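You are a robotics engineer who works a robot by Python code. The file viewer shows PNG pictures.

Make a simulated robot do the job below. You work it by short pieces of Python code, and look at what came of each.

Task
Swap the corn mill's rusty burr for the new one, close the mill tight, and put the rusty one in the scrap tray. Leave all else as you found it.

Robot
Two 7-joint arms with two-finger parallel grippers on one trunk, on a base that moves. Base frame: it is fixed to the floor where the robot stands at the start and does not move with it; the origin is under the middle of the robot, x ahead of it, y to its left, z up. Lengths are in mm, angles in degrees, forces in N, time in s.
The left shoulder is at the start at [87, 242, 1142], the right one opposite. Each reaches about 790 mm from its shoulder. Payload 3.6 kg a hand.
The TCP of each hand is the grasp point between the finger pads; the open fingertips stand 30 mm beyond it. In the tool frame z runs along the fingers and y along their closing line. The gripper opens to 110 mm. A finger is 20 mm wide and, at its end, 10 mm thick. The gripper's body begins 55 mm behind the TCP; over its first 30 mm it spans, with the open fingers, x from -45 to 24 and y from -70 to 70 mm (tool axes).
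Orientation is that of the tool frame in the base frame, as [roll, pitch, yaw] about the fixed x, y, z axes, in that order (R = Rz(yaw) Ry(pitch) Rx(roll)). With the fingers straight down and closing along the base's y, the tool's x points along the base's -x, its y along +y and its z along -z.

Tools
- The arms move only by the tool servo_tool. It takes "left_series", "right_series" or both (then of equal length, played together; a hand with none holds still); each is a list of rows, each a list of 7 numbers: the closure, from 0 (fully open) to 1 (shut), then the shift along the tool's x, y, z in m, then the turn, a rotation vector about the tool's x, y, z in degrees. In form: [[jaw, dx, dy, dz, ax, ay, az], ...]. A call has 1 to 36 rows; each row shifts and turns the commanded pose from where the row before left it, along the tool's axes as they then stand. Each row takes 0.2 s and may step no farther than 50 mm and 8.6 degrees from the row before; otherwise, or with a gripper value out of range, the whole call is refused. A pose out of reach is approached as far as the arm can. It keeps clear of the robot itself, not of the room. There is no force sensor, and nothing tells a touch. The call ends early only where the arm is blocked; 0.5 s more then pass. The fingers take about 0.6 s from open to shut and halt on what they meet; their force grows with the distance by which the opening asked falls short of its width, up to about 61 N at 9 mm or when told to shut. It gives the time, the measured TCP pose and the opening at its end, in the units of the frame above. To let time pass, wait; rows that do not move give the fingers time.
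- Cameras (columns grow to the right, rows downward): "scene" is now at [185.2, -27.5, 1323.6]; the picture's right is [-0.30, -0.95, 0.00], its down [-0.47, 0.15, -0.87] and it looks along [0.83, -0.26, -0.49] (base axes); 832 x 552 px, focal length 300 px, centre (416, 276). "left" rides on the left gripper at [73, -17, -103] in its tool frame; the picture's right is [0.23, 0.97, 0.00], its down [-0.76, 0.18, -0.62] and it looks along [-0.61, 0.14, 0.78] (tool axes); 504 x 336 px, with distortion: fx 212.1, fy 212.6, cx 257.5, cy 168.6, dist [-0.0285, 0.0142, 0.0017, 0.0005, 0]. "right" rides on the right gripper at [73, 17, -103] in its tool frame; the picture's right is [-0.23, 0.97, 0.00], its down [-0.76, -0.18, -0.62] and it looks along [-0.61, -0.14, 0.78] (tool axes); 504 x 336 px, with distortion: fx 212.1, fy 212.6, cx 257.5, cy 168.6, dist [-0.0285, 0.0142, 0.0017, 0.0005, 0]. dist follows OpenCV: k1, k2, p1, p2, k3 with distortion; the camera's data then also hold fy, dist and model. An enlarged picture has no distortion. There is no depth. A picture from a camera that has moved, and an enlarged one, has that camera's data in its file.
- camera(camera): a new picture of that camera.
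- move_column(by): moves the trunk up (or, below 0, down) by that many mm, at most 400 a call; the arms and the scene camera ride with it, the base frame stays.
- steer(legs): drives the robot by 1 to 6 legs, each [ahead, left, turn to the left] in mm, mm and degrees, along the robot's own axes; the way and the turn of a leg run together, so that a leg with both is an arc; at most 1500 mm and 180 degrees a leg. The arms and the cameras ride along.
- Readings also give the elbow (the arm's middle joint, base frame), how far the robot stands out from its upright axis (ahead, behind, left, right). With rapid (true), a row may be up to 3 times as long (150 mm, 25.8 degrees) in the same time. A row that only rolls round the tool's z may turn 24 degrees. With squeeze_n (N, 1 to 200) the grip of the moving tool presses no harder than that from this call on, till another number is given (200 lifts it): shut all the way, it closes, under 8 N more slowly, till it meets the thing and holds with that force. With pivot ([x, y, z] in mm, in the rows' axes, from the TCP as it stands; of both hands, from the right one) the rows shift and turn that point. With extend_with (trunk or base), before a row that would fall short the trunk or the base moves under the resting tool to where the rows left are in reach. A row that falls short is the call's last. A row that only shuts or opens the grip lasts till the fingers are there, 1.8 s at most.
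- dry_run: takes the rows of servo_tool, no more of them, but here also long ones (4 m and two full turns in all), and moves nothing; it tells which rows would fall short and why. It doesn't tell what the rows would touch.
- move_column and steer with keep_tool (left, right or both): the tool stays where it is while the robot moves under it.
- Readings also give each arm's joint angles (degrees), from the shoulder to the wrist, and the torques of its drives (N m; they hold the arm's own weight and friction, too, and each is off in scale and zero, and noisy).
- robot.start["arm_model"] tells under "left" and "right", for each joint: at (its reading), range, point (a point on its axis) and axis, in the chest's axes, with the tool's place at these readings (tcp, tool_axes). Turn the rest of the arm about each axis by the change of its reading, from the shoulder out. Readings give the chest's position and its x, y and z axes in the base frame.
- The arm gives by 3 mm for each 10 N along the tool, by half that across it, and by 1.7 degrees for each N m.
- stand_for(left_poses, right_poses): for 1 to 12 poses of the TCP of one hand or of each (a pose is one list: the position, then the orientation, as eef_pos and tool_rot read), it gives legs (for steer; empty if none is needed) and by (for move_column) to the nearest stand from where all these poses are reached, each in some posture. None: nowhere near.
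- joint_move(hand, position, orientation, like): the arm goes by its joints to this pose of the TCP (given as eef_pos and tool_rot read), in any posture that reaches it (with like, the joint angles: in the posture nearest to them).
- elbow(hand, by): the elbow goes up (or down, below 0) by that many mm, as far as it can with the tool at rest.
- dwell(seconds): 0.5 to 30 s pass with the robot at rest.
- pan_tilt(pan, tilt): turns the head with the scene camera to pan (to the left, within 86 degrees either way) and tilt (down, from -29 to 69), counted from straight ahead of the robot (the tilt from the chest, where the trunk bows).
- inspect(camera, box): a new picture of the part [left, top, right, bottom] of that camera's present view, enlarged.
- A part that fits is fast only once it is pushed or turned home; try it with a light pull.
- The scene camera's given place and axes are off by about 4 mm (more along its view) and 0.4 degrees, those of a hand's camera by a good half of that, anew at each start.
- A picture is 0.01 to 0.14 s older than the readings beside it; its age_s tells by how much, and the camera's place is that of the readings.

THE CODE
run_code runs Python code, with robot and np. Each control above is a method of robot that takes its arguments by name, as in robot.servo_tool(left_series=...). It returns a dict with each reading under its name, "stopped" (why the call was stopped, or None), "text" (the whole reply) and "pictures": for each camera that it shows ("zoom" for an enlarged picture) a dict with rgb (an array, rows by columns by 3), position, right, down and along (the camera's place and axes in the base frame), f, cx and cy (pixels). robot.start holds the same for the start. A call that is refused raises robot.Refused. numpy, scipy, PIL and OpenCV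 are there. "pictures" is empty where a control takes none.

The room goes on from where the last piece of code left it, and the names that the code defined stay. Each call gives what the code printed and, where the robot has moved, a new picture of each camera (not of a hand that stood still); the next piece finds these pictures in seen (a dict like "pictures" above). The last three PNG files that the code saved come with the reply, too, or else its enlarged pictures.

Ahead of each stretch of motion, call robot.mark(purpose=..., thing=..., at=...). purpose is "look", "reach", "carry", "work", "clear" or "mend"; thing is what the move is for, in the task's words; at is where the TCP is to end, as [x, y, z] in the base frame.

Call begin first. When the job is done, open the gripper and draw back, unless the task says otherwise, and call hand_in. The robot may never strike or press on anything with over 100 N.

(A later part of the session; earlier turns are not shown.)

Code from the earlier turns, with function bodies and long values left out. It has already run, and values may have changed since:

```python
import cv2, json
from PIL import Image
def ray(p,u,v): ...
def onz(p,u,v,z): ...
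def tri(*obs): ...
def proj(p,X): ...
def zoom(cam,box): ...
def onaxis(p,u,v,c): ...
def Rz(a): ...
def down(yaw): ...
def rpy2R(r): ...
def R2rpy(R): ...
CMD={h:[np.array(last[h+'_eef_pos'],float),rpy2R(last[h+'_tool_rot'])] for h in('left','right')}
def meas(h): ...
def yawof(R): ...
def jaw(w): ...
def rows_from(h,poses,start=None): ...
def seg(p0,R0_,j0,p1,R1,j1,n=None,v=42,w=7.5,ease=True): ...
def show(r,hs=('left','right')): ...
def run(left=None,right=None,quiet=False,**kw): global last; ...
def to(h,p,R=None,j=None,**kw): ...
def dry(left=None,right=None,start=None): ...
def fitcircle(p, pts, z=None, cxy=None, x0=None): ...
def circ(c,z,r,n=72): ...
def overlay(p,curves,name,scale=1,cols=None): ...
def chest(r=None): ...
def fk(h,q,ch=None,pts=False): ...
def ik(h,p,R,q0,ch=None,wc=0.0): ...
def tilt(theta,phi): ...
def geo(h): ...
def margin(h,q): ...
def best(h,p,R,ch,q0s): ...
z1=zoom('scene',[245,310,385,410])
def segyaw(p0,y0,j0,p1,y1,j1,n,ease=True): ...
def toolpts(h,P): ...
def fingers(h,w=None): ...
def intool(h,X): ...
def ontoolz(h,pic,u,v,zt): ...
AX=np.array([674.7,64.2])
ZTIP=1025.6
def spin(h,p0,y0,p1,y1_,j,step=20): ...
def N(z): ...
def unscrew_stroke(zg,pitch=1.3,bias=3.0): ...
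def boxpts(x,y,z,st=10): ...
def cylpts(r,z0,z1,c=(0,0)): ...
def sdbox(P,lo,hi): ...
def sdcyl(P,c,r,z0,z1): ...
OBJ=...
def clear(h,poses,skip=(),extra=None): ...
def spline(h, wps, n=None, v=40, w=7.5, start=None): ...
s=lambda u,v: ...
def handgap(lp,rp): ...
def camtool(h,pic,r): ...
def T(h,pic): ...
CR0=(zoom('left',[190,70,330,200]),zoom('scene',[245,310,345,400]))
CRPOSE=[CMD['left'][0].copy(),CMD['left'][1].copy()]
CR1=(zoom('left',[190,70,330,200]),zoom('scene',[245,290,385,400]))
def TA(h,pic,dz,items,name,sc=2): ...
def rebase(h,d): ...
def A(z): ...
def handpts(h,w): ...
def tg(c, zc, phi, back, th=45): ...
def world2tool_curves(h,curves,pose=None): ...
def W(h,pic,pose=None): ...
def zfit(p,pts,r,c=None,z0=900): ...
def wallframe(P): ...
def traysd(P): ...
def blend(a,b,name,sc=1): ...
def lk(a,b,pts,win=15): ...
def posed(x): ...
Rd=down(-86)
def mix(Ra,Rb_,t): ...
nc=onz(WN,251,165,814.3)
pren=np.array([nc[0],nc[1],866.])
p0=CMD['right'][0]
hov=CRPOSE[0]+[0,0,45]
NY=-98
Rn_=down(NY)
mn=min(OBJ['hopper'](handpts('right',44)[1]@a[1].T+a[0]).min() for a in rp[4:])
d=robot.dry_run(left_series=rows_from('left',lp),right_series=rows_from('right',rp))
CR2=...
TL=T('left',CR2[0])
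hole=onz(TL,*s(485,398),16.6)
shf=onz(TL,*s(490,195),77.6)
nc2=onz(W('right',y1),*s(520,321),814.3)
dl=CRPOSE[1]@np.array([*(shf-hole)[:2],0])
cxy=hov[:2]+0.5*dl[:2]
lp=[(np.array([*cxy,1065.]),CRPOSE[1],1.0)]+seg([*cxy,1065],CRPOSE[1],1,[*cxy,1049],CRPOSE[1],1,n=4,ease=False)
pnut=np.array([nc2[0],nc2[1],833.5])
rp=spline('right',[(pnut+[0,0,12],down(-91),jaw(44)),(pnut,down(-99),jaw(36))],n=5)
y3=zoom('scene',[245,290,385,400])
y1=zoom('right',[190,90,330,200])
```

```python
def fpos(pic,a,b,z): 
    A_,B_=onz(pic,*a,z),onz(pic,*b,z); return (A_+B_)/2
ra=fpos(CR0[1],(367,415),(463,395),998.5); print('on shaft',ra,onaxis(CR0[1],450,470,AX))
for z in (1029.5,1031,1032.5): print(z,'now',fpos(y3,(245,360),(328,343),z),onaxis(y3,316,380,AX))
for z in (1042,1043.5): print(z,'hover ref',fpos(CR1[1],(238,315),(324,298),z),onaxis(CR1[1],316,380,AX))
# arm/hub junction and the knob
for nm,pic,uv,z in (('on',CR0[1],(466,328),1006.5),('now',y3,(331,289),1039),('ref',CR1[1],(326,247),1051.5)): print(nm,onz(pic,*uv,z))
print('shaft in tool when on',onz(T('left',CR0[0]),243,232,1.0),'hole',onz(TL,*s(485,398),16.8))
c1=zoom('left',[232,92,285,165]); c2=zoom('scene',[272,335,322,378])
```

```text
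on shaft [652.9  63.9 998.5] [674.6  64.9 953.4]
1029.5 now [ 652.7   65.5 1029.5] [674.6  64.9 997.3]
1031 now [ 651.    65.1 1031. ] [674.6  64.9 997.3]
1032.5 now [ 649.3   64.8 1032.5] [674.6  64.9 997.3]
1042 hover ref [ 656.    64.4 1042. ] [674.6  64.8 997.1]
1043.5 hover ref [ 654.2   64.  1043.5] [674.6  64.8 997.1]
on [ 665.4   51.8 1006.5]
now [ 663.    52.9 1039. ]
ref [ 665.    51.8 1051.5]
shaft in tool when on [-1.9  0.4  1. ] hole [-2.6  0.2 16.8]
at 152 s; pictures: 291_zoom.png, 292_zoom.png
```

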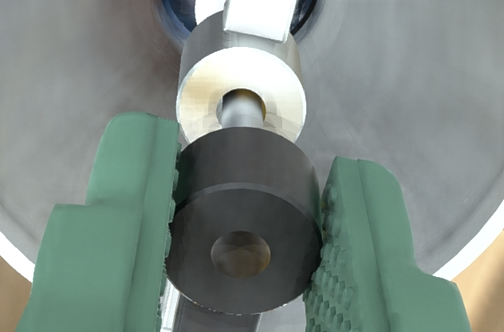

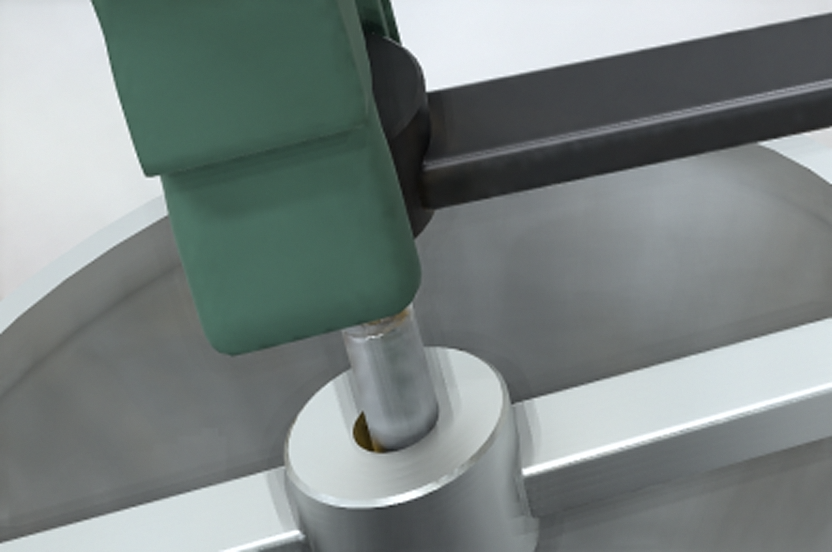

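```python
cxy=hov[:2]+[0.1,0.1]
lp=[(np.array([*CMD['left'][0][:2],1058.]),CRPOSE[1],1.0),(np.array([*cxy,1062.]),CRPOSE[1],1.0),(np.array([*cxy,1062.]),CRPOSE[1],1.0)]
rp=[(CMD['right'][0],CMD['right'][1],1.0)]*3
robot.mark(purpose='mend',thing='crank (caught on the tip: realign)',at=[*cxy,1062])
r=run(left=lp,right=rp,squeeze_n=200)
y3=zoom('scene',[245,290,385,400]); c1=zoom('left',[232,92,285,165]); c2=zoom('scene',[272,335,322,378]); NG=zoom('right',[190,90,330,200])
Image.fromarray(y3['rgb']).save('o1.png'); Image.fromarray(c1['rgb']).save('o2.png'); Image.fromarray(NG['rgb']).save('o3.png')
```

```text
t 152.3 stopped None
left [ 674.1   65.4 1060.4] rot [179.8, -0.3, 94.1] yaw -85.9 w 22.1 cmd [ 673.7   67.1 1062. ] -86.0
   q [109.5, 14.0, -82.1, 78.2, 141.1, -126.9, 24.4] tq [18.22, -0.01, 6.17, -0.05, -0.02, 0.03, 0.12] elb [532.3, 309.9, 1194.0]
right [561.  -73.3 833. ] rot [-179.9, 0.1, 81.1] yaw -98.9 w 17.5 cmd [559.7 -73.9 833.5] -99.0
   q [105.3, 24.8, -117.7, 111.3, -117.2, 76.2, -15.7] tq [14.64, 0.5, 6.7, -0.43, -0.01, -0.09, 0.03] elb [512.7, -331.0, 1154.0]
chest [205.1, 20.0, 1145.5] base [134.5, 20.1, -0.1]
at 152 s; pictures: scene, right, left, o1.png, o2.png, o3.png
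```

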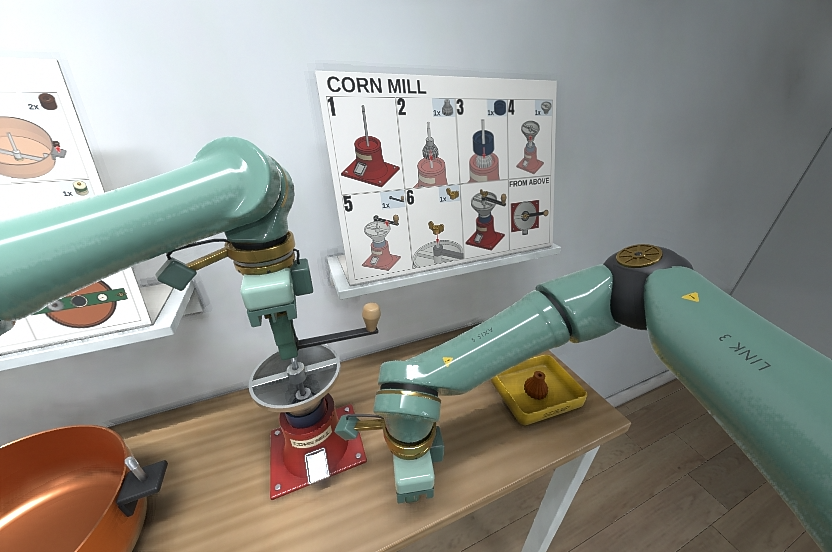

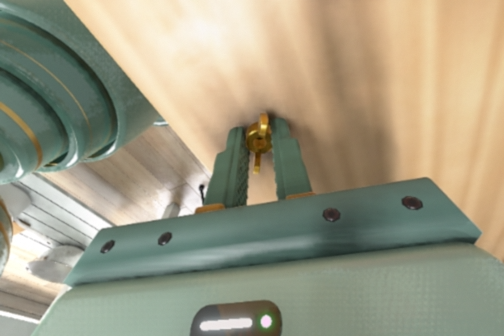

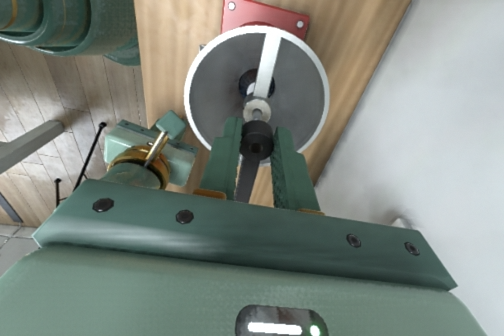

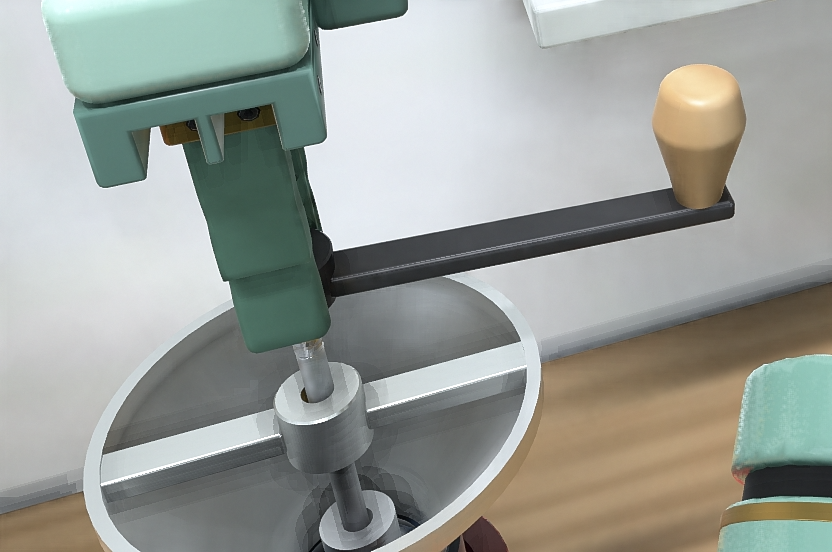

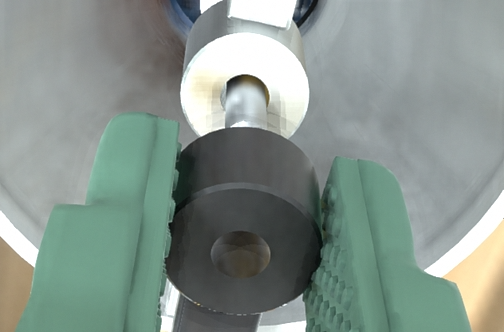

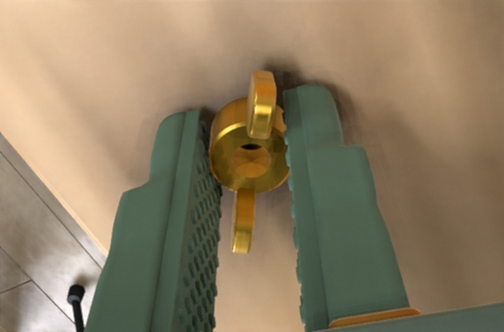

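```python
TL=T('left',c1)
hole=onz(TL,240.5,254,16.8); print('hole',hole)
for zt in (66,67.5): print('shaft at hub top',onz(TL,246,99,zt),' at thread foot',onz(TL,245,125,zt-13))
for z in (1032,1033.5): print(z,fpos(y3,(250,350),(332,333),z),onz(y3,335,280,z+8.5),onaxis(y3,315,380,AX))
print('on',ra,onz(CR0[1],466,328,1006.5))
overlay(c2,[circ(AX,994.4,12),circ(AX,994.4,4),circ(AX,1007,4),circ(AX,1044.7,11.9),circ(AX,1029.4,11.9)],'o1.png')
```

```text
hole [-2.8  0.1 16.8]
shaft at hub top [-0.1  0.2 66. ]  at thread foot [ 0.7 -0.1 53. ]
shaft at hub top [-0.8  0.4 67.5]  at thread foot [ 0.   0.  54.5]
1032 [ 653.7   63.8 1032. ] [ 664.8   51.5 1040.5] [674.5  65.  997.7]
1033.5 [ 652.    63.5 1033.5] [ 663.    51.2 1042. ] [674.5  65.  997.7]
on [652.9  63.9 998.5] [ 665.4   51.8 1006.5]
at 152 s; pictures: o1.png
```

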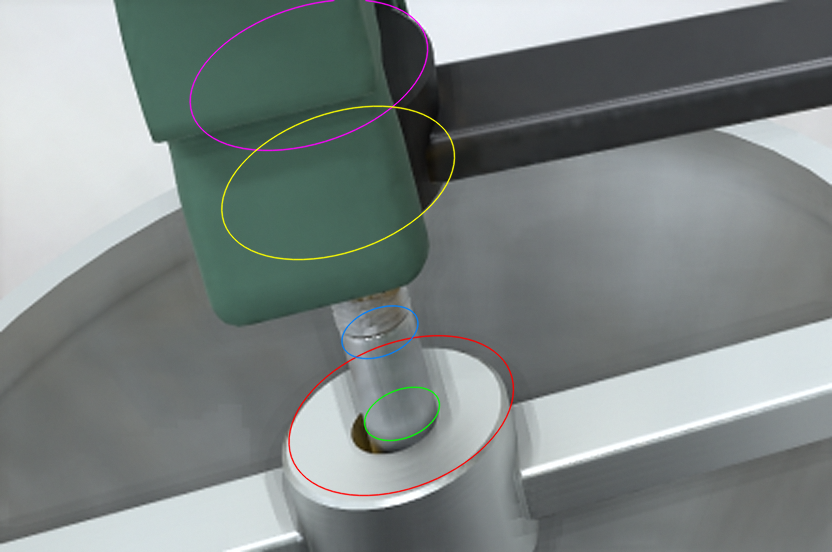

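```python
cxy=cxy+[0,0.65]
robot.mark(purpose='carry',thing='crank (on to the shaft)',at=list(CRPOSE[0]))
lp=[(np.array([*cxy,z]),CRPOSE[1],1.0) for z in (1061,1058.5,1056,1053)]
r=run(left=lp)
y3=zoom('scene',[245,290,385,400]); c1=zoom('left',[232,92,285,165])
```

```text
t 153.7 stopped None
left [ 673.6   65.1 1054.9] rot [179.7, 0.0, 94.1] yaw -85.9 w 22.1 cmd [ 673.7   67.8 1053. ] -86.0
   q [108.5, 14.4, -81.9, 79.0, 139.6, -126.0, 24.2] tq [17.3, 0.72, 5.62, -0.07, 0.18, -0.36, 0.05] elb [528.1, 307.2, 1186.7]
chest [205.6, 19.8, 1145.5] base [134.5, 20.1, -0.1]
at 154 s; pictures: scene, left, 300_zoom.png, 301_zoom.png
```

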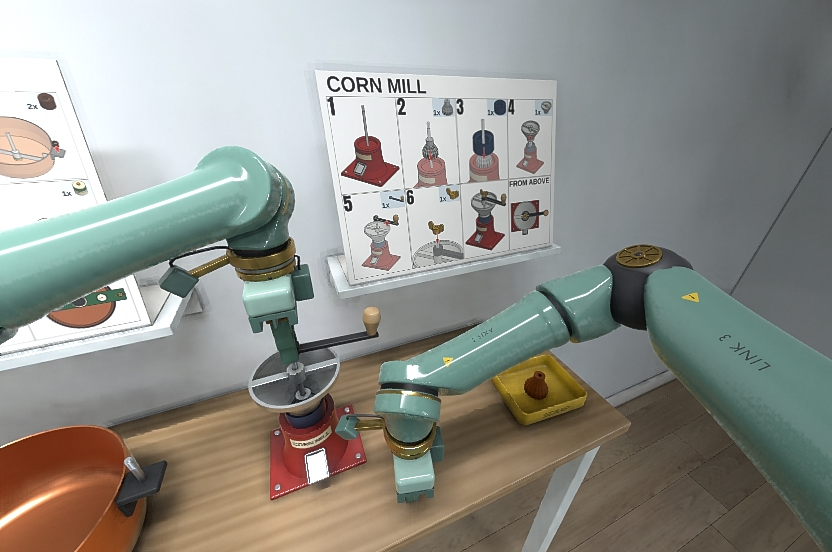

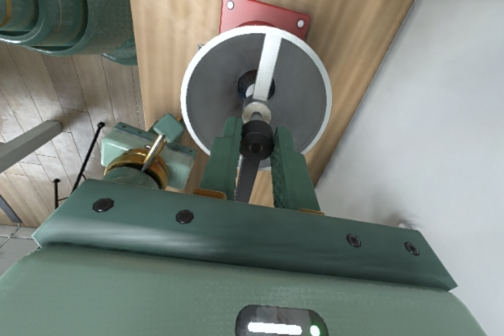

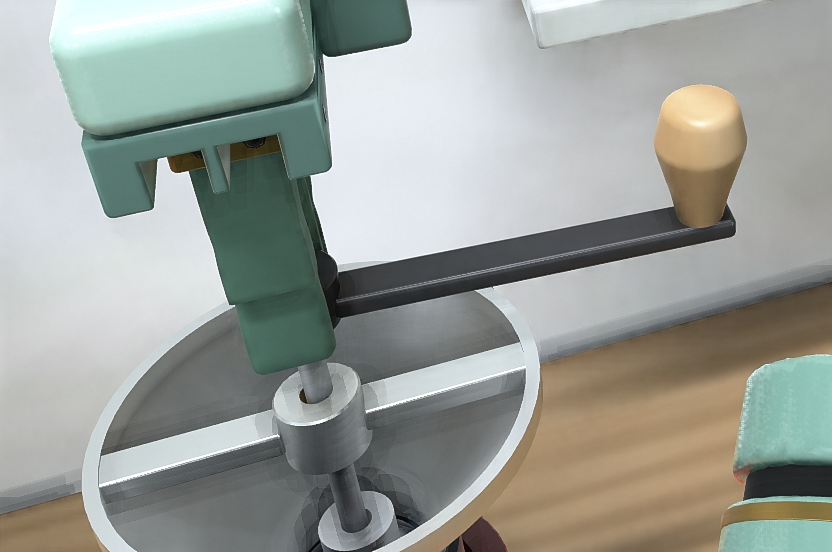

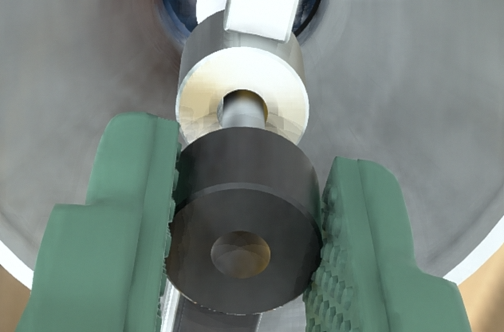

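```python
cxy=cxy+[0,-0.4]
lp=to('left',[*cxy,1025],n=6)
r=run(left=lp)
y3=zoom('scene',[245,310,345,400]); c1=zoom('left',[190,70,330,200])
blend(CR0[1],y3,'o1.png'); Image.fromarray(c1['rgb']).save('o2.png')
```

```text
t 155.2 stopped None
left [ 674.1   64.7 1026.1] rot [179.6, 0.1, 94.1] yaw -85.9 w 22.1 cmd [ 673.7   67.3 1025. ] -86.0
   q [105.0, 15.0, -81.9, 80.8, 135.0, -123.5, 23.3] tq [15.95, -0.07, 4.98, 0.48, 0.76, -0.15, 0.04] elb [528.6, 314.8, 1166.8]
chest [205.4, 20.0, 1145.6] base [134.5, 20.1, -0.1]
at 155 s; pictures: scene, left, o1.png, o2.png
```

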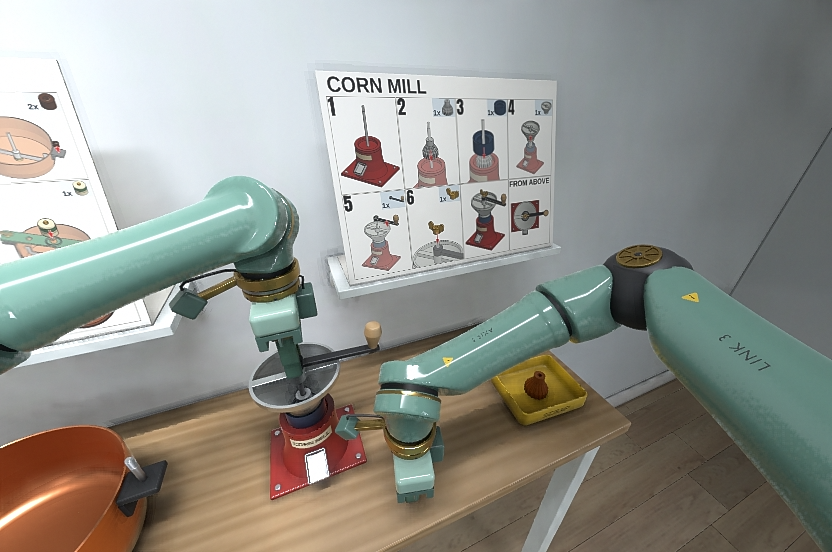

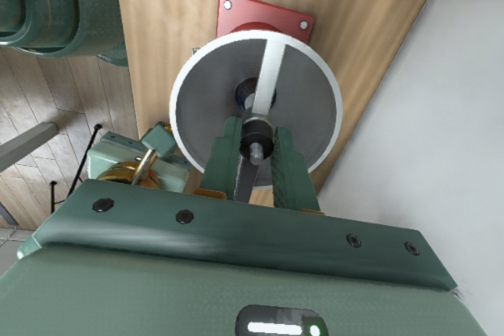

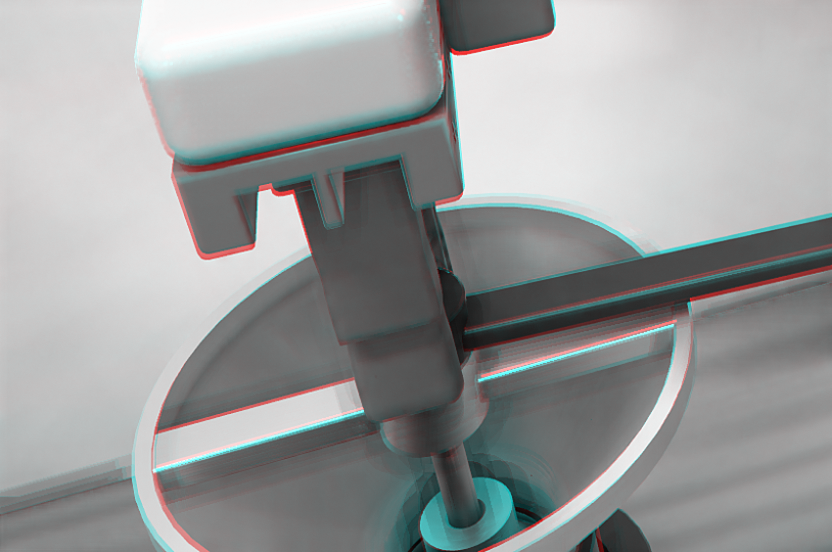

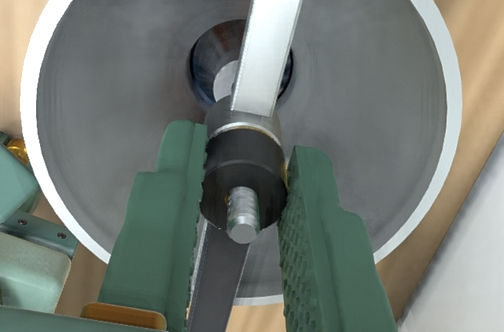

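```python
TN=T('right',NG)
for zt in (18,19,20): print(zt,fitcircle(TN,[(211,160),(222,184),(250,193),(279,183),(290,158),(281,135),(225,133)],z=zt)[0],onz(TN,250.5,160,zt))
NOFF=onz(TN,250.5,160,19)
OBJ['knob']=lambda P:sdcyl(P,(683,-48),13,1000,1058); del OBJ['nut']
Y0=-62; Rq=down(Y0)
nxy=AX+[-0.8,-0.6]-(Rq@np.array([NOFF[0],NOFF[1],0]))[:2]; print(nxy)
pl,Rl=CMD['left']
lp=[(pl,Rl,jaw(44))]*2+seg(pl,Rl,jaw(44),pl+[0,0,50],Rl,jaw(44),n=3)
lp+=spline('left',[([630,150,1100],down(-80),jaw(60)),([540,300,1120],down(-60),jaw(90))],start=lp[-1],n=10)
p0,R0r=CMD['right']
rp=[(p0,R0r,1.0)]*2+[(p0+[-2,-2,8],down(-94),1.0),(p0+[-4,-4,24],down(-88),1.0)]
rp+=spline('right',[([555,-80,960],down(-84),1),([575,-55,1060],down(-76),1),([640,25,1082],down(-66),1),([*nxy,1065],Rq,1)],start=rp[-1],n=16)
n=max(len(lp),len(rp)); print(len(lp),len(rp)); lp+=[lp[-1]]*(n-len(lp)); rp+=[rp[-1]]*(n-len(rp))
clear('right',rp[2:]); clear('left',lp[4:]); handgap(lp,rp)
d=robot.dry_run(left_series=rows_from('left',lp),right_series=rows_from('right',rp)); print(d['text'])
```

```text
18 [0.6 0.6 8.9] [ 0.7  0.6 18. ]
19 [0.  0.5 9. ] [ 0.1  0.5 19. ]
20 [-0.6  0.3  9.1] [-0.5  0.3 20. ]
[673.5  63.3]
15 20
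right clearance<35: {'Ftable': (10.5, 0), 'Bhopper': (19.3, 0), 'Bposter': (24.0, 14), 'Fshaft': (10.4, 17)}
left clearance<35: {'Fshaft': (26.0, 0), 'Bposter': (25.4, 0)}
gap [45, 45, 50, 53, 54, 57, 63, 78, 100, 103, 104, 109, 121, 127, 128, 117, 108, 101, 96, 92]
every row is in reach
at 155 s; pictures: scene
```

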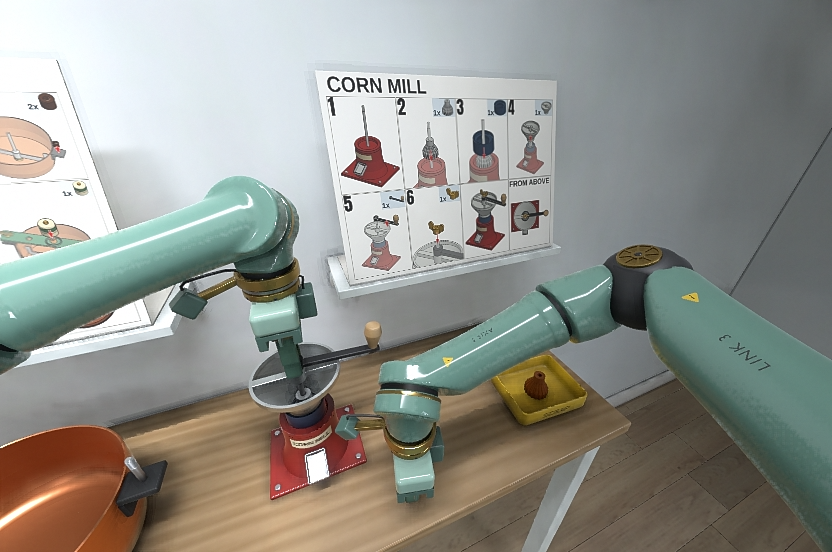

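```python
rp=[rp[0]]*3+rp; lp+=[lp[-1]]*3
robot.mark(purpose='carry',thing='wing nut (over the shaft, while the left hand lets the crank go)',at=[*nxy,1065])
r=run(left=lp,right=rp)
y1=zoom('right',[220,80,300,190]); y2=zoom('scene',[262,325,328,385])
def nutcurves(): 
    p,R=CMD['right']; c=p+R@np.array([NOFF[0],NOFF[1],0]); return [circ(c,p[2]-19,9.1),circ(c,p[2]-31.8,9.1)]
overlay(W('right',y1),nutcurves()+[circ(AX,1009.5,4),circ(AX,1009.5,11.9),circ(AX,1022,4)],'o1.png',2)
overlay(y2,nutcurves()+[circ(AX,1009.5,4),circ(AX,1009.5,11.9),circ(AX,1022,4)],'o2.png',1); Image.fromarray(y2['rgb']).save('o3.png')
```

```text
t 160.6 stopped None
left [ 539.2  298.3 1120.3] rot [-179.9, 0.0, 119.8] yaw -60.2 w 90.2 cmd [ 540.  300. 1120.] -60.0
   q [130.2, 61.6, -91.7, 117.8, 162.4, -131.6, 47.1] tq [10.25, -3.29, 5.35, -2.19, 0.01, -0.03, 0.03] elb [373.7, 521.1, 1228.7]
right [ 673.9   64.1 1063.1] rot [179.8, 0.0, 117.9] yaw -62.1 w 17.5 cmd [ 673.5   63.3 1065. ] -62.0
   q [125.1, -3.6, -108.6, 61.8, -91.1, 102.6, -89.8] tq [17.73, 4.07, 5.91, -3.34, -0.02, -0.08, 0.1] elb [506.8, -174.5, 1264.4]
chest [202.6, 19.7, 1146.5] base [134.5, 20.1, -0.1]
at 161 s; pictures: scene, right, left, o1.png, o2.png, o3.png
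```

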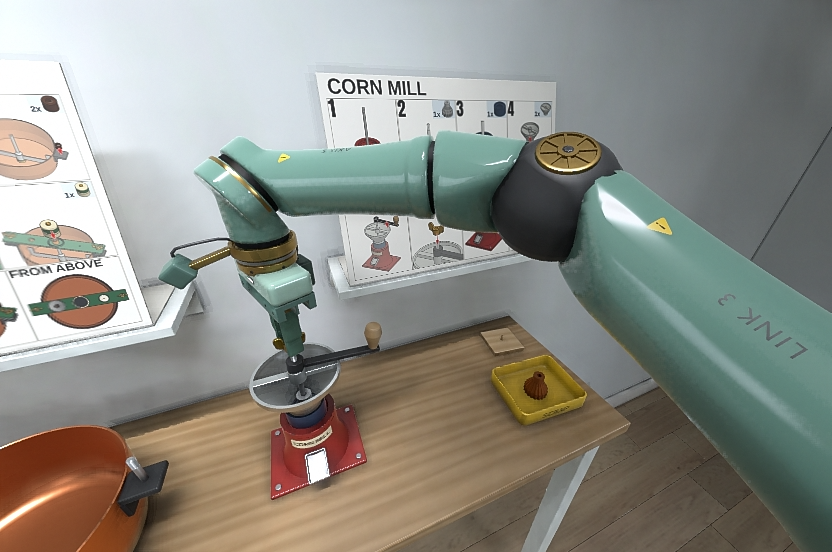

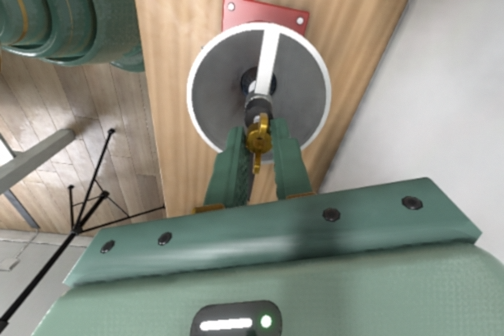

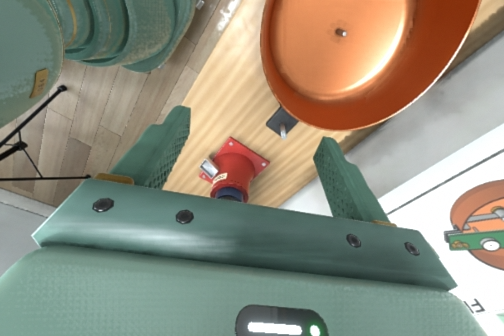

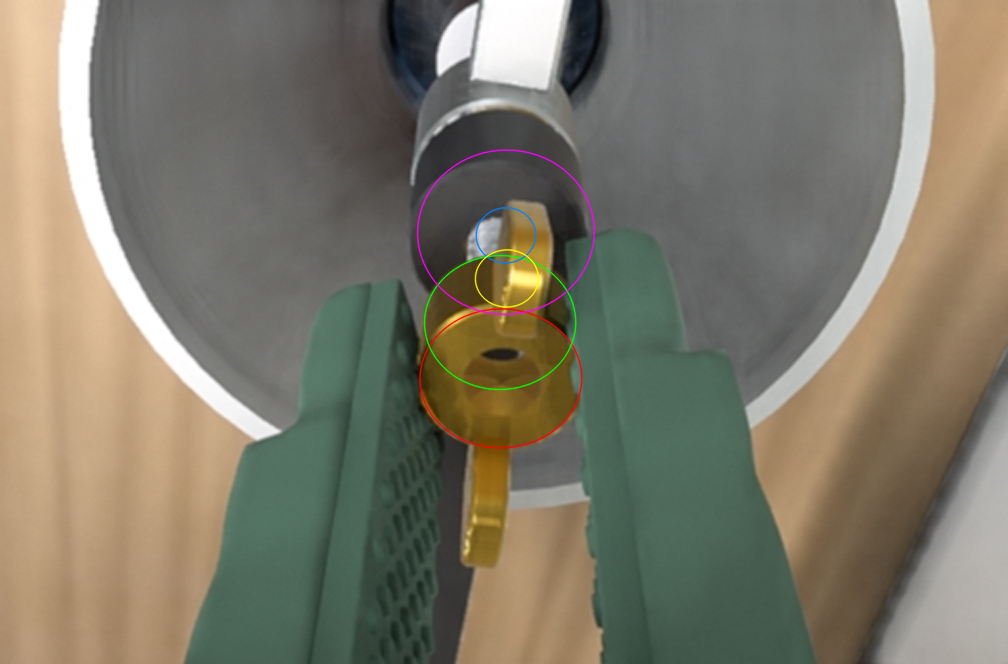

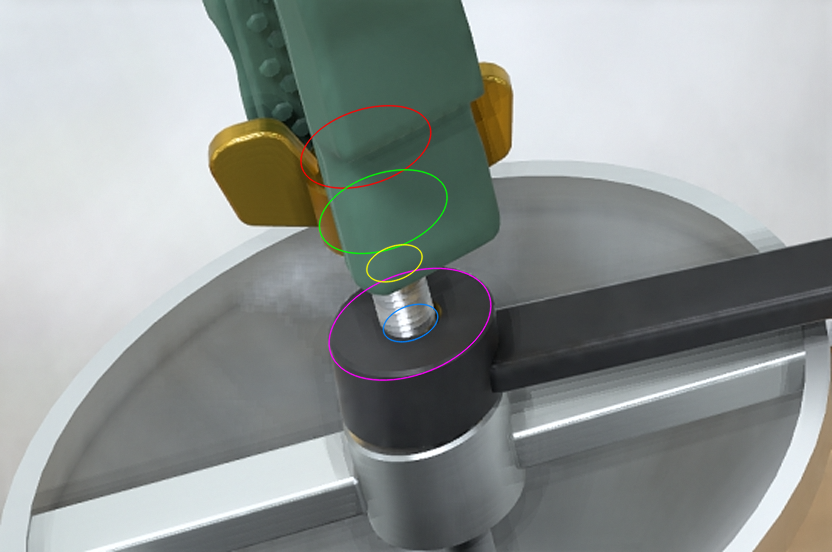

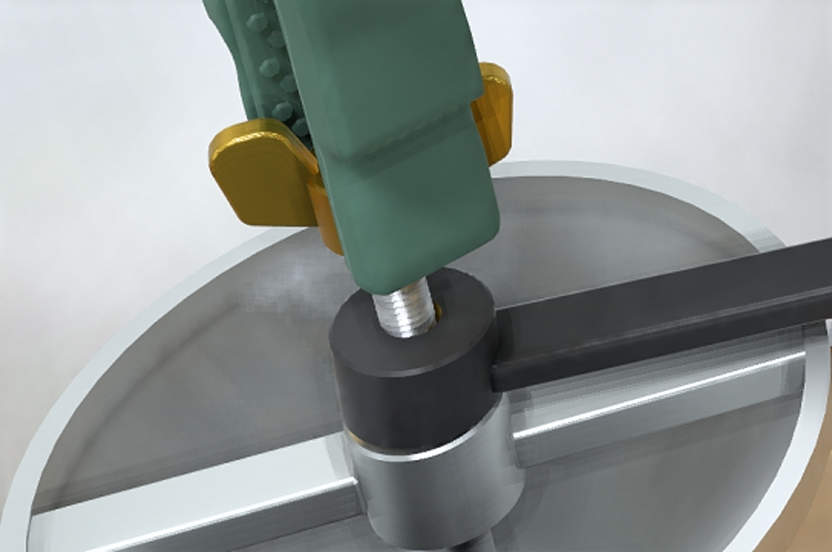

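```python
p,R=CMD['right']; nutc=(p+R@np.array([NOFF[0],NOFF[1],0]))[:2]
def lat(pic,u,v,c):
    # signed horizontal distance of the viewing ray from the vertical line through c, and its direction
    o,d=ray(pic,u,v); n=np.array([-d[1],d[0]])/np.linalg.norm(d[:2]); return float(n@(o[:2]-c)),n
WP=W('right',y1)
for nm,pic,uv in [('hand shaft L',WP,s(468,248)),('hand hub L',WP,s(410,215)),('hand hub R',WP,s(583,190)),('hand nut L',WP,s(420,378)),('hand nut hole',WP,s(502,383)),
                  ('scene shaft L',y2,(375,305)),('scene shaft R',y2,(431,297)),('scene nut L',y2,(321,232)),('wingL',y2,(209,157)),('wingR',y2,(512,88))]:
    a,n=lat(pic,*uv,AX); print(nm,round(a,2),n.round(2))
print(nutc-AX)
z5=zoom('scene',[275,340,315,370]); z6=zoom('right',[240,95,280,150])
```

```text
hand shaft L -5.08 [1.  0.2]
hand hub L -13.12 [1.  0.1]
hand hub R 11.04 [0.9 0.4]
hand nut L -9.99 [1.  0.1]
hand nut hole -0.84 [1.  0.3]
scene shaft L 4.11 [-0.2  1. ]
scene shaft R -3.79 [-0.2  1. ]
scene nut L 8.55 [-0.2  1. ]
wingL 19.93 [-0.2  1. ]
wingR -22.04 [-0.1  1. ]
[-0.8 -0.6]
at 161 s; pictures: 313_zoom.png, 314_zoom.png
```

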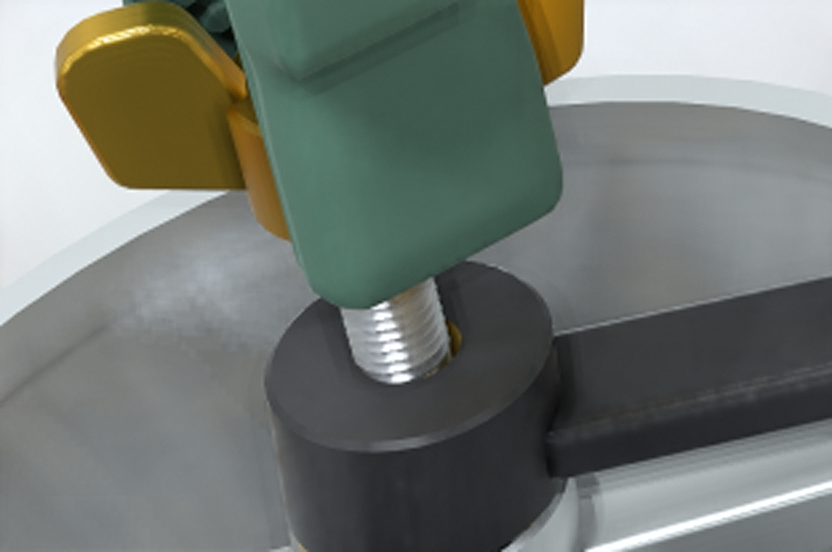

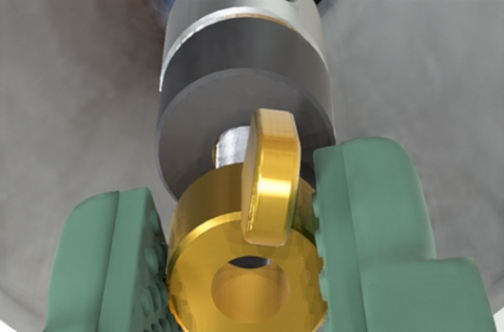

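```python
nxy=nxy+[-0.55,1.0]
robot.mark(purpose='carry',thing='wing nut (on to the thread)',at=[*nxy,1045])
rp=[(np.array([*nxy,z]),Rq,1.0) for z in (1063,1060,1057.5,1055,1052.5)]
r=run(right=rp)
y1=zoom('right',[220,80,300,190]); y2=zoom('scene',[262,325,328,385])
```

```text
t 162.4 stopped None
right [ 674.4   64.5 1051.5] rot [179.8, 0.1, 117.8] yaw -62.2 w 17.5 cmd [ 673.    64.3 1052.5] -62.0
   q [124.0, -3.6, -108.7, 62.8, -91.5, 101.2, -88.2] tq [17.54, 3.06, 5.87, -3.29, 0.2, 0.01, 0.02] elb [511.6, -173.8, 1258.1]
chest [202.9, 19.7, 1146.5] base [134.5, 20.1, -0.1]
at 162 s; pictures: scene, right, 316_zoom.png, 317_zoom.png
```

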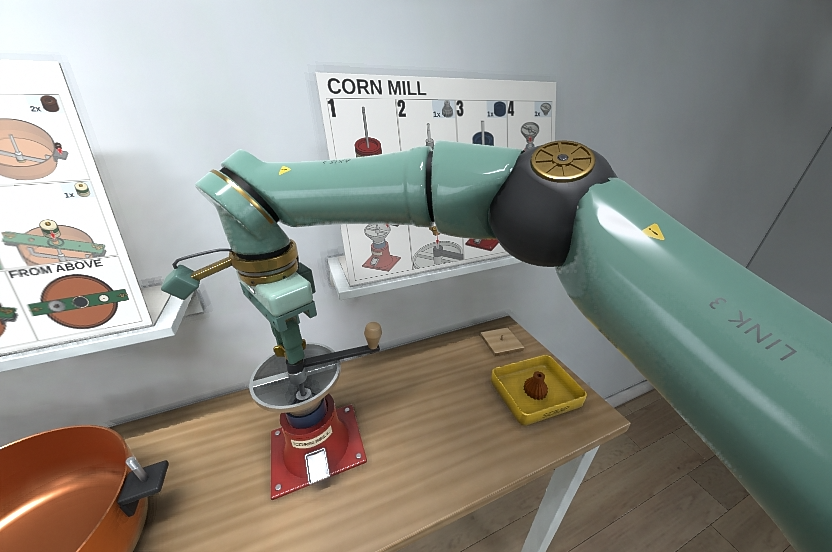

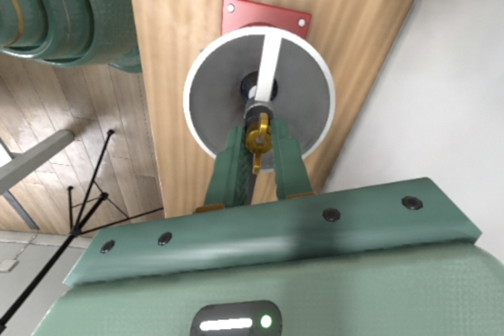

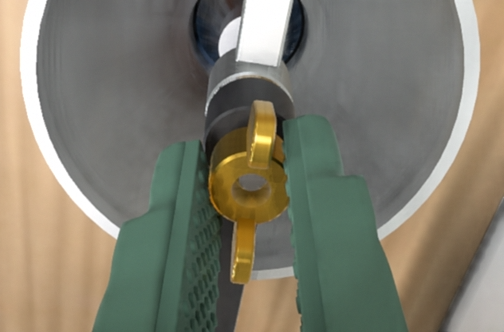

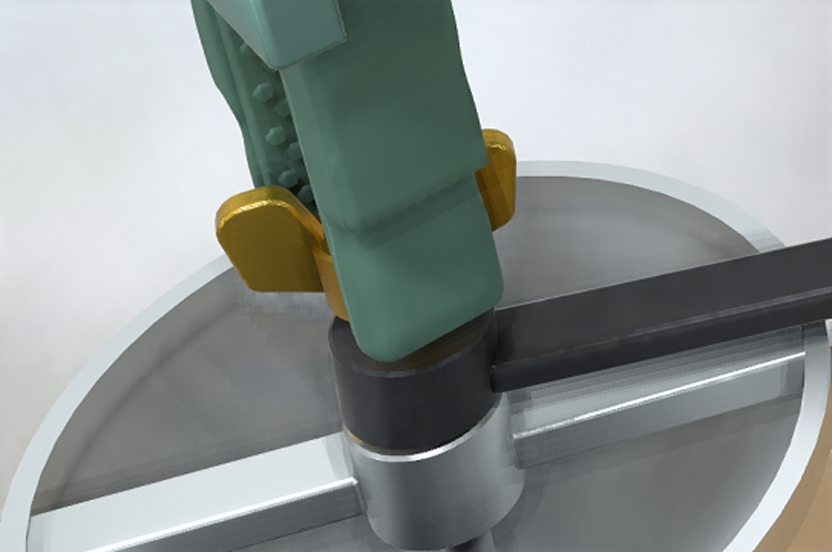

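```python
nxy=nxy+[0.4,-0.2]
def Nn(z): return np.array([*nxy,z])
YE=-318
rp=[(Nn(1049),Rq,1.0),(Nn(1046),Rq,1.0),(Nn(1044.3),Rq,1.0)]+segyaw(Nn(1044.3),Y0,1,Nn(1043.2),YE,1,15,ease=False)
d=robot.dry_run(right_series=rows_from('right',rp)); print(d['text'])
if 'every row' in d['text']:
    robot.mark(purpose='work',thing='wing nut (screw on)',at=list(Nn(1043.2)))
    r=run(right=rp); print([l for l in r['text'].split('\n') if 'allow' in l])
    y1=zoom('right',[190,90,330,200]); y2=zoom('scene',[262,325,328,385])
```

```text
every row is in reach
t 166.5 stopped None
right [ 674.8   65.1 1044.2] rot [-180.0, 0.1, -137.8] yaw 42.2 w 17.5 cmd [ 673.4   64.1 1043.2] 42.0
   q [121.7, -2.9, -106.0, 63.1, -95.6, 102.8, 167.6] tq [14.03, 0.93, 5.18, -1.0, 0.74, 0.33, 0.11] elb [516.4, -179.2, 1248.4]
chest [202.8, 19.5, 1146.5] base [134.5, 20.1, -0.1]
["right joints allow a turn about the tool's z of: [0.0, -340.0]"]
at 166 s; pictures: scene, right, 321_zoom.png, 322_zoom.png
```

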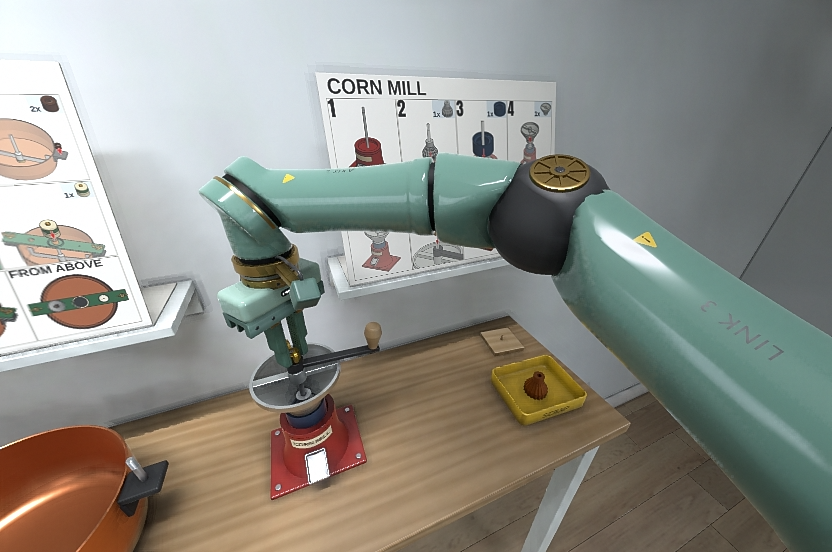

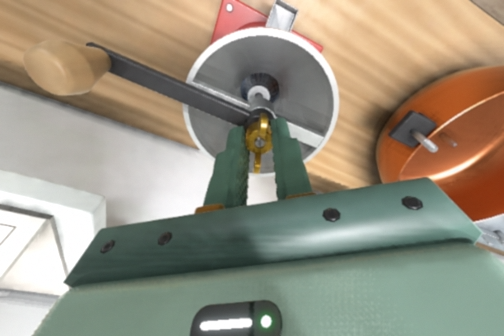

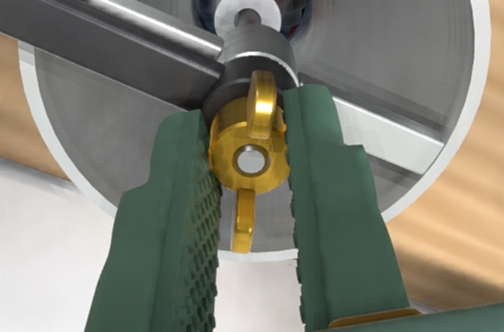

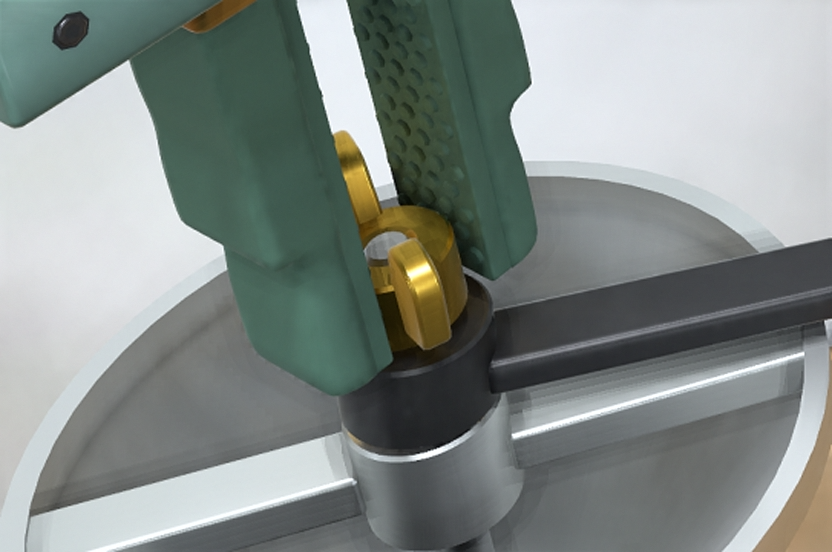

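```python
nxy=np.array([674.0,64.4])
def tighten_stroke(ycur,B,zg,S,dz,step=20,check=True):
    yb=ycur+B
    p=[(Nn(zg),down(ycur),1.0),(Nn(zg),down(ycur),jaw(56))]+spin('right',Nn(zg),ycur,Nn(zg),yb,jaw(56),step=23)+[(Nn(zg),down(yb),1.0)]
    d=robot.dry_run(right_series=rows_from('right',p))
    if 'every row' not in d['text']: print(d['text']); return None
    r=run(right=p)
    g=zoom('right',[190,90,330,200])
    if r['stopped'] or not 15<r['right_gripper_width']<19.5: return None
    r=run(right=spin('right',Nn(zg),yb,Nn(zg-dz),yb-S,1,step=step))
    return yb-S
robot.mark(purpose='work',thing='wing nut (screw on)',at=list(Nn(1043)))
yc=tighten_stroke(YE,335,1045.0,335,2.2)
y1=zoom('right',[190,90,330,200]); y2=zoom('scene',[262,325,328,385])
```

```text
t 170.9 stopped None
right [ 675.    64.3 1044.3] rot [-180.0, -0.1, -162.9] yaw 17.1 w 17.0 cmd [ 674.    64.4 1045. ] 17.0
   q [123.5, -3.9, -109.5, 62.6, -91.1, 100.3, -167.3] tq [17.73, 2.44, 6.71, -2.93, 0.34, -0.12, 0.07] elb [512.1, -172.6, 1254.2]
chest [203.3, 19.7, 1145.0] base [134.5, 20.0, -0.1]
t 174.9 stopped None
right [ 675.8   64.7 1042.5] rot [180.0, 0.0, -138.6] yaw 41.4 w 17.0 cmd [ 674.    64.4 1042.8] 42.0
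   q [121.7, -3.1, -106.5, 63.1, -95.2, 102.2, 168.5] tq [16.4, 1.35, 6.43, -1.57, 0.78, 0.32, 0.09] elb [517.6, -176.2, 1244.6]
chest [203.4, 20.1, 1145.0] base [134.5, 20.1, -0.1]
at 175 s; pictures: scene, 326_zoom.png, 328_zoom.png, 329_zoom.png
```

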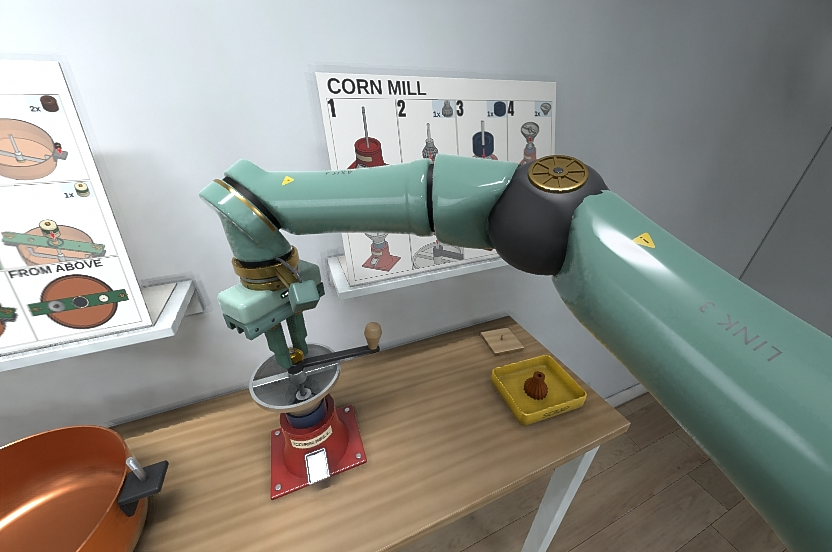

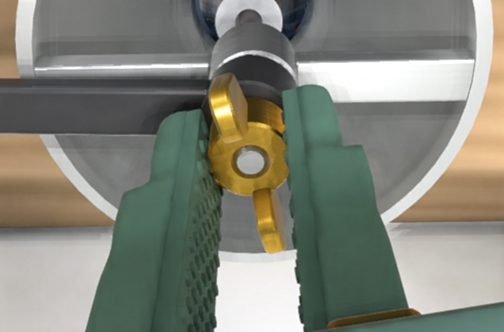

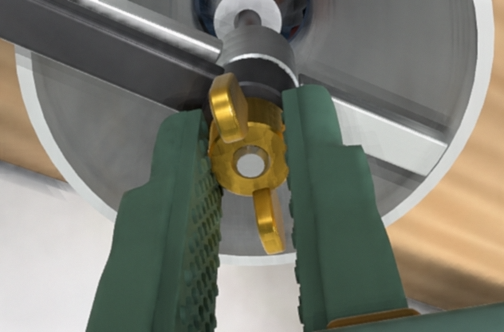

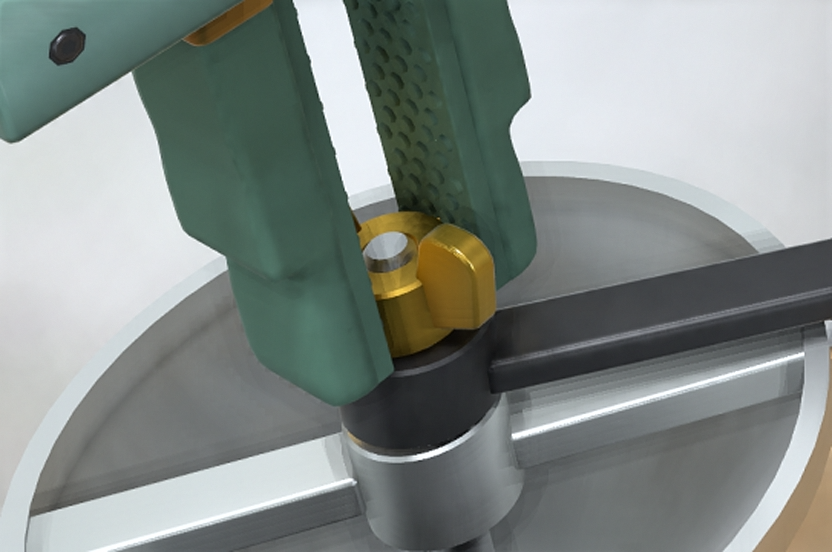

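```python
np.set_printoptions(precision=2)
z5=zoom('scene',[275,340,315,370])
Image.fromarray(cv2.resize(z1['rgb'][170:330,200:400],None,fx=4,fy=4,interpolation=cv2.INTER_CUBIC)).save('o1.png'); Image.fromarray(z5['rgb']).save('o2.png')
```

```text
at 175 s; pictures: o1.png, o2.png
```

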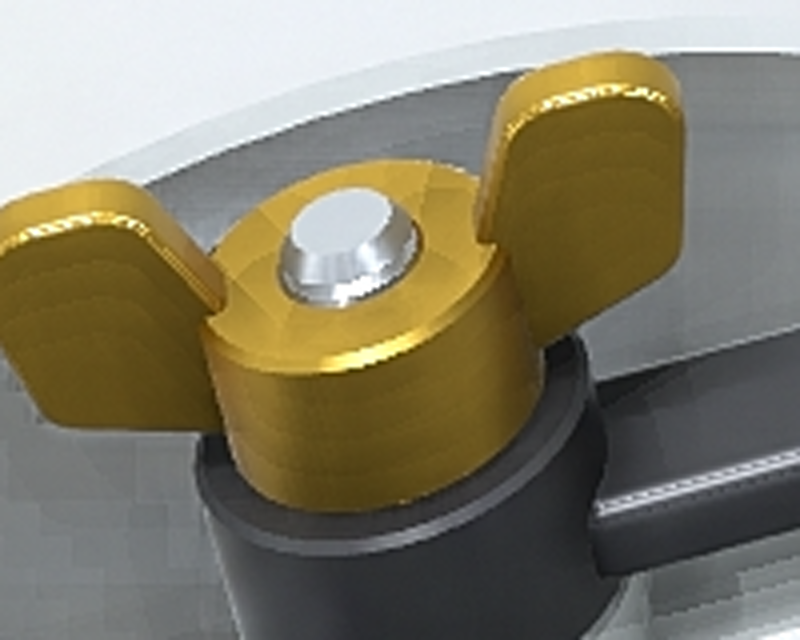

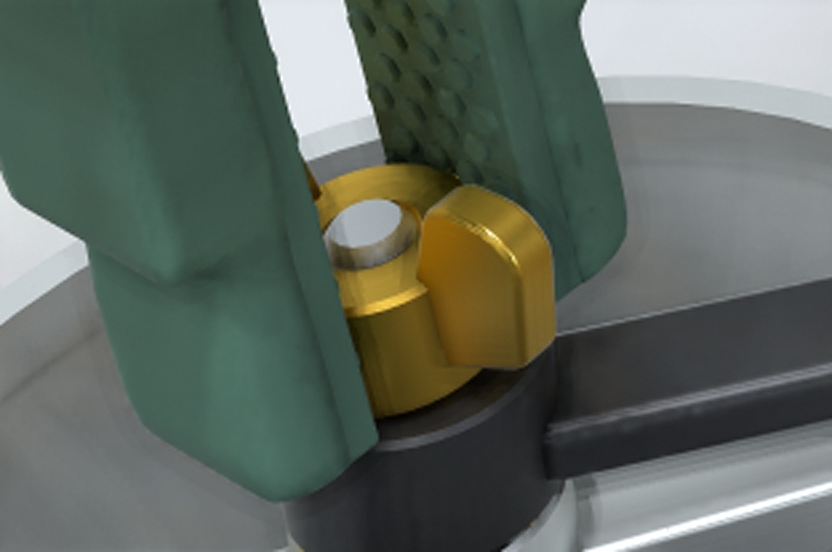

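```python
c4=lambda u,v:(200+(u+.5)/4-.5,170+(v+.5)/4-.5)
def rel(pic,tip,top,bot):
    t=onz(pic,*tip,ZTIP)[:2]
    return zfit(pic,top,9.4,t,1022)-ZTIP, zfit(pic,bot,9.4,t,1010)-ZTIP
print('tight',rel(z1,c4(342,221),[c4(260,375),c4(330,375),c4(420,348),c4(380,160),c4(300,177)],[c4(300,510),c4(350,512),c4(420,497),c4(490,455)]))
print('now',rel(z5,(365,223),[(350,319),(385,313),(420,299),(400,164),(350,173)],[(380,418),(420,410),(460,388)]))
```

```text
tight (np.float64(-3.7737686161596002), np.float64(-15.734516212466588))
now (np.float64(-2.17177913521175), np.float64(-14.234009508498048))
at 175 s; pictures: none, as the robot has not moved
```

```python
np.set_printoptions(precision=1)
def delta(pic,a,b):
    A_,B_=onz(T('right',pic),*a,9.5),onz(T('right',pic),*b,9.5); d=A_-B_; return -np.degrees(np.arctan2(d[1],d[0]))
print('wing offset',delta(y1,(222,108),(272,238)))
nxy=np.array([674.3,64.5])
robot.mark(purpose='work',thing='wing nut (screw on)',at=list(Nn(1042)))
yc=tighten_stroke(-318,338,1043.8,336,2.0)
y1=zoom('right',[190,90,330,200]); z5=zoom('scene',[275,340,315,370])
```

```text
wing offset 4.888921633199043
t 179.5 stopped None
right [ 675.8   64.5 1042.8] rot [-179.8, 0.0, -160.3] yaw 19.7 w 17.6 cmd [ 674.3   64.5 1043.8] 20.0
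   q [123.4, -4.0, -109.7, 62.4, -91.0, 100.3, -170.0] tq [17.02, 2.37, 5.86, -3.17, 0.44, 0.48, 0.06] elb [512.2, -175.0, 1255.2]
chest [204.4, 19.4, 1146.6] base [134.5, 20.1, -0.1]
t 183.5 stopped None
right [ 675.6   64.6 1041.5] rot [180.0, -0.1, -136.3] yaw 43.7 w 17.5 cmd [ 674.3   64.5 1041.8] 44.0
   q [121.7, -3.5, -106.9, 62.4, -94.8, 102.1, 166.0] tq [16.31, 2.05, 5.55, -2.62, 0.39, 0.24, 0.07] elb [515.6, -174.0, 1247.0]
chest [204.0, 19.2, 1146.7] base [134.5, 20.1, -0.1]
at 183 s; pictures: scene, 334_zoom.png, 336_zoom.png, 337_zoom.png
```

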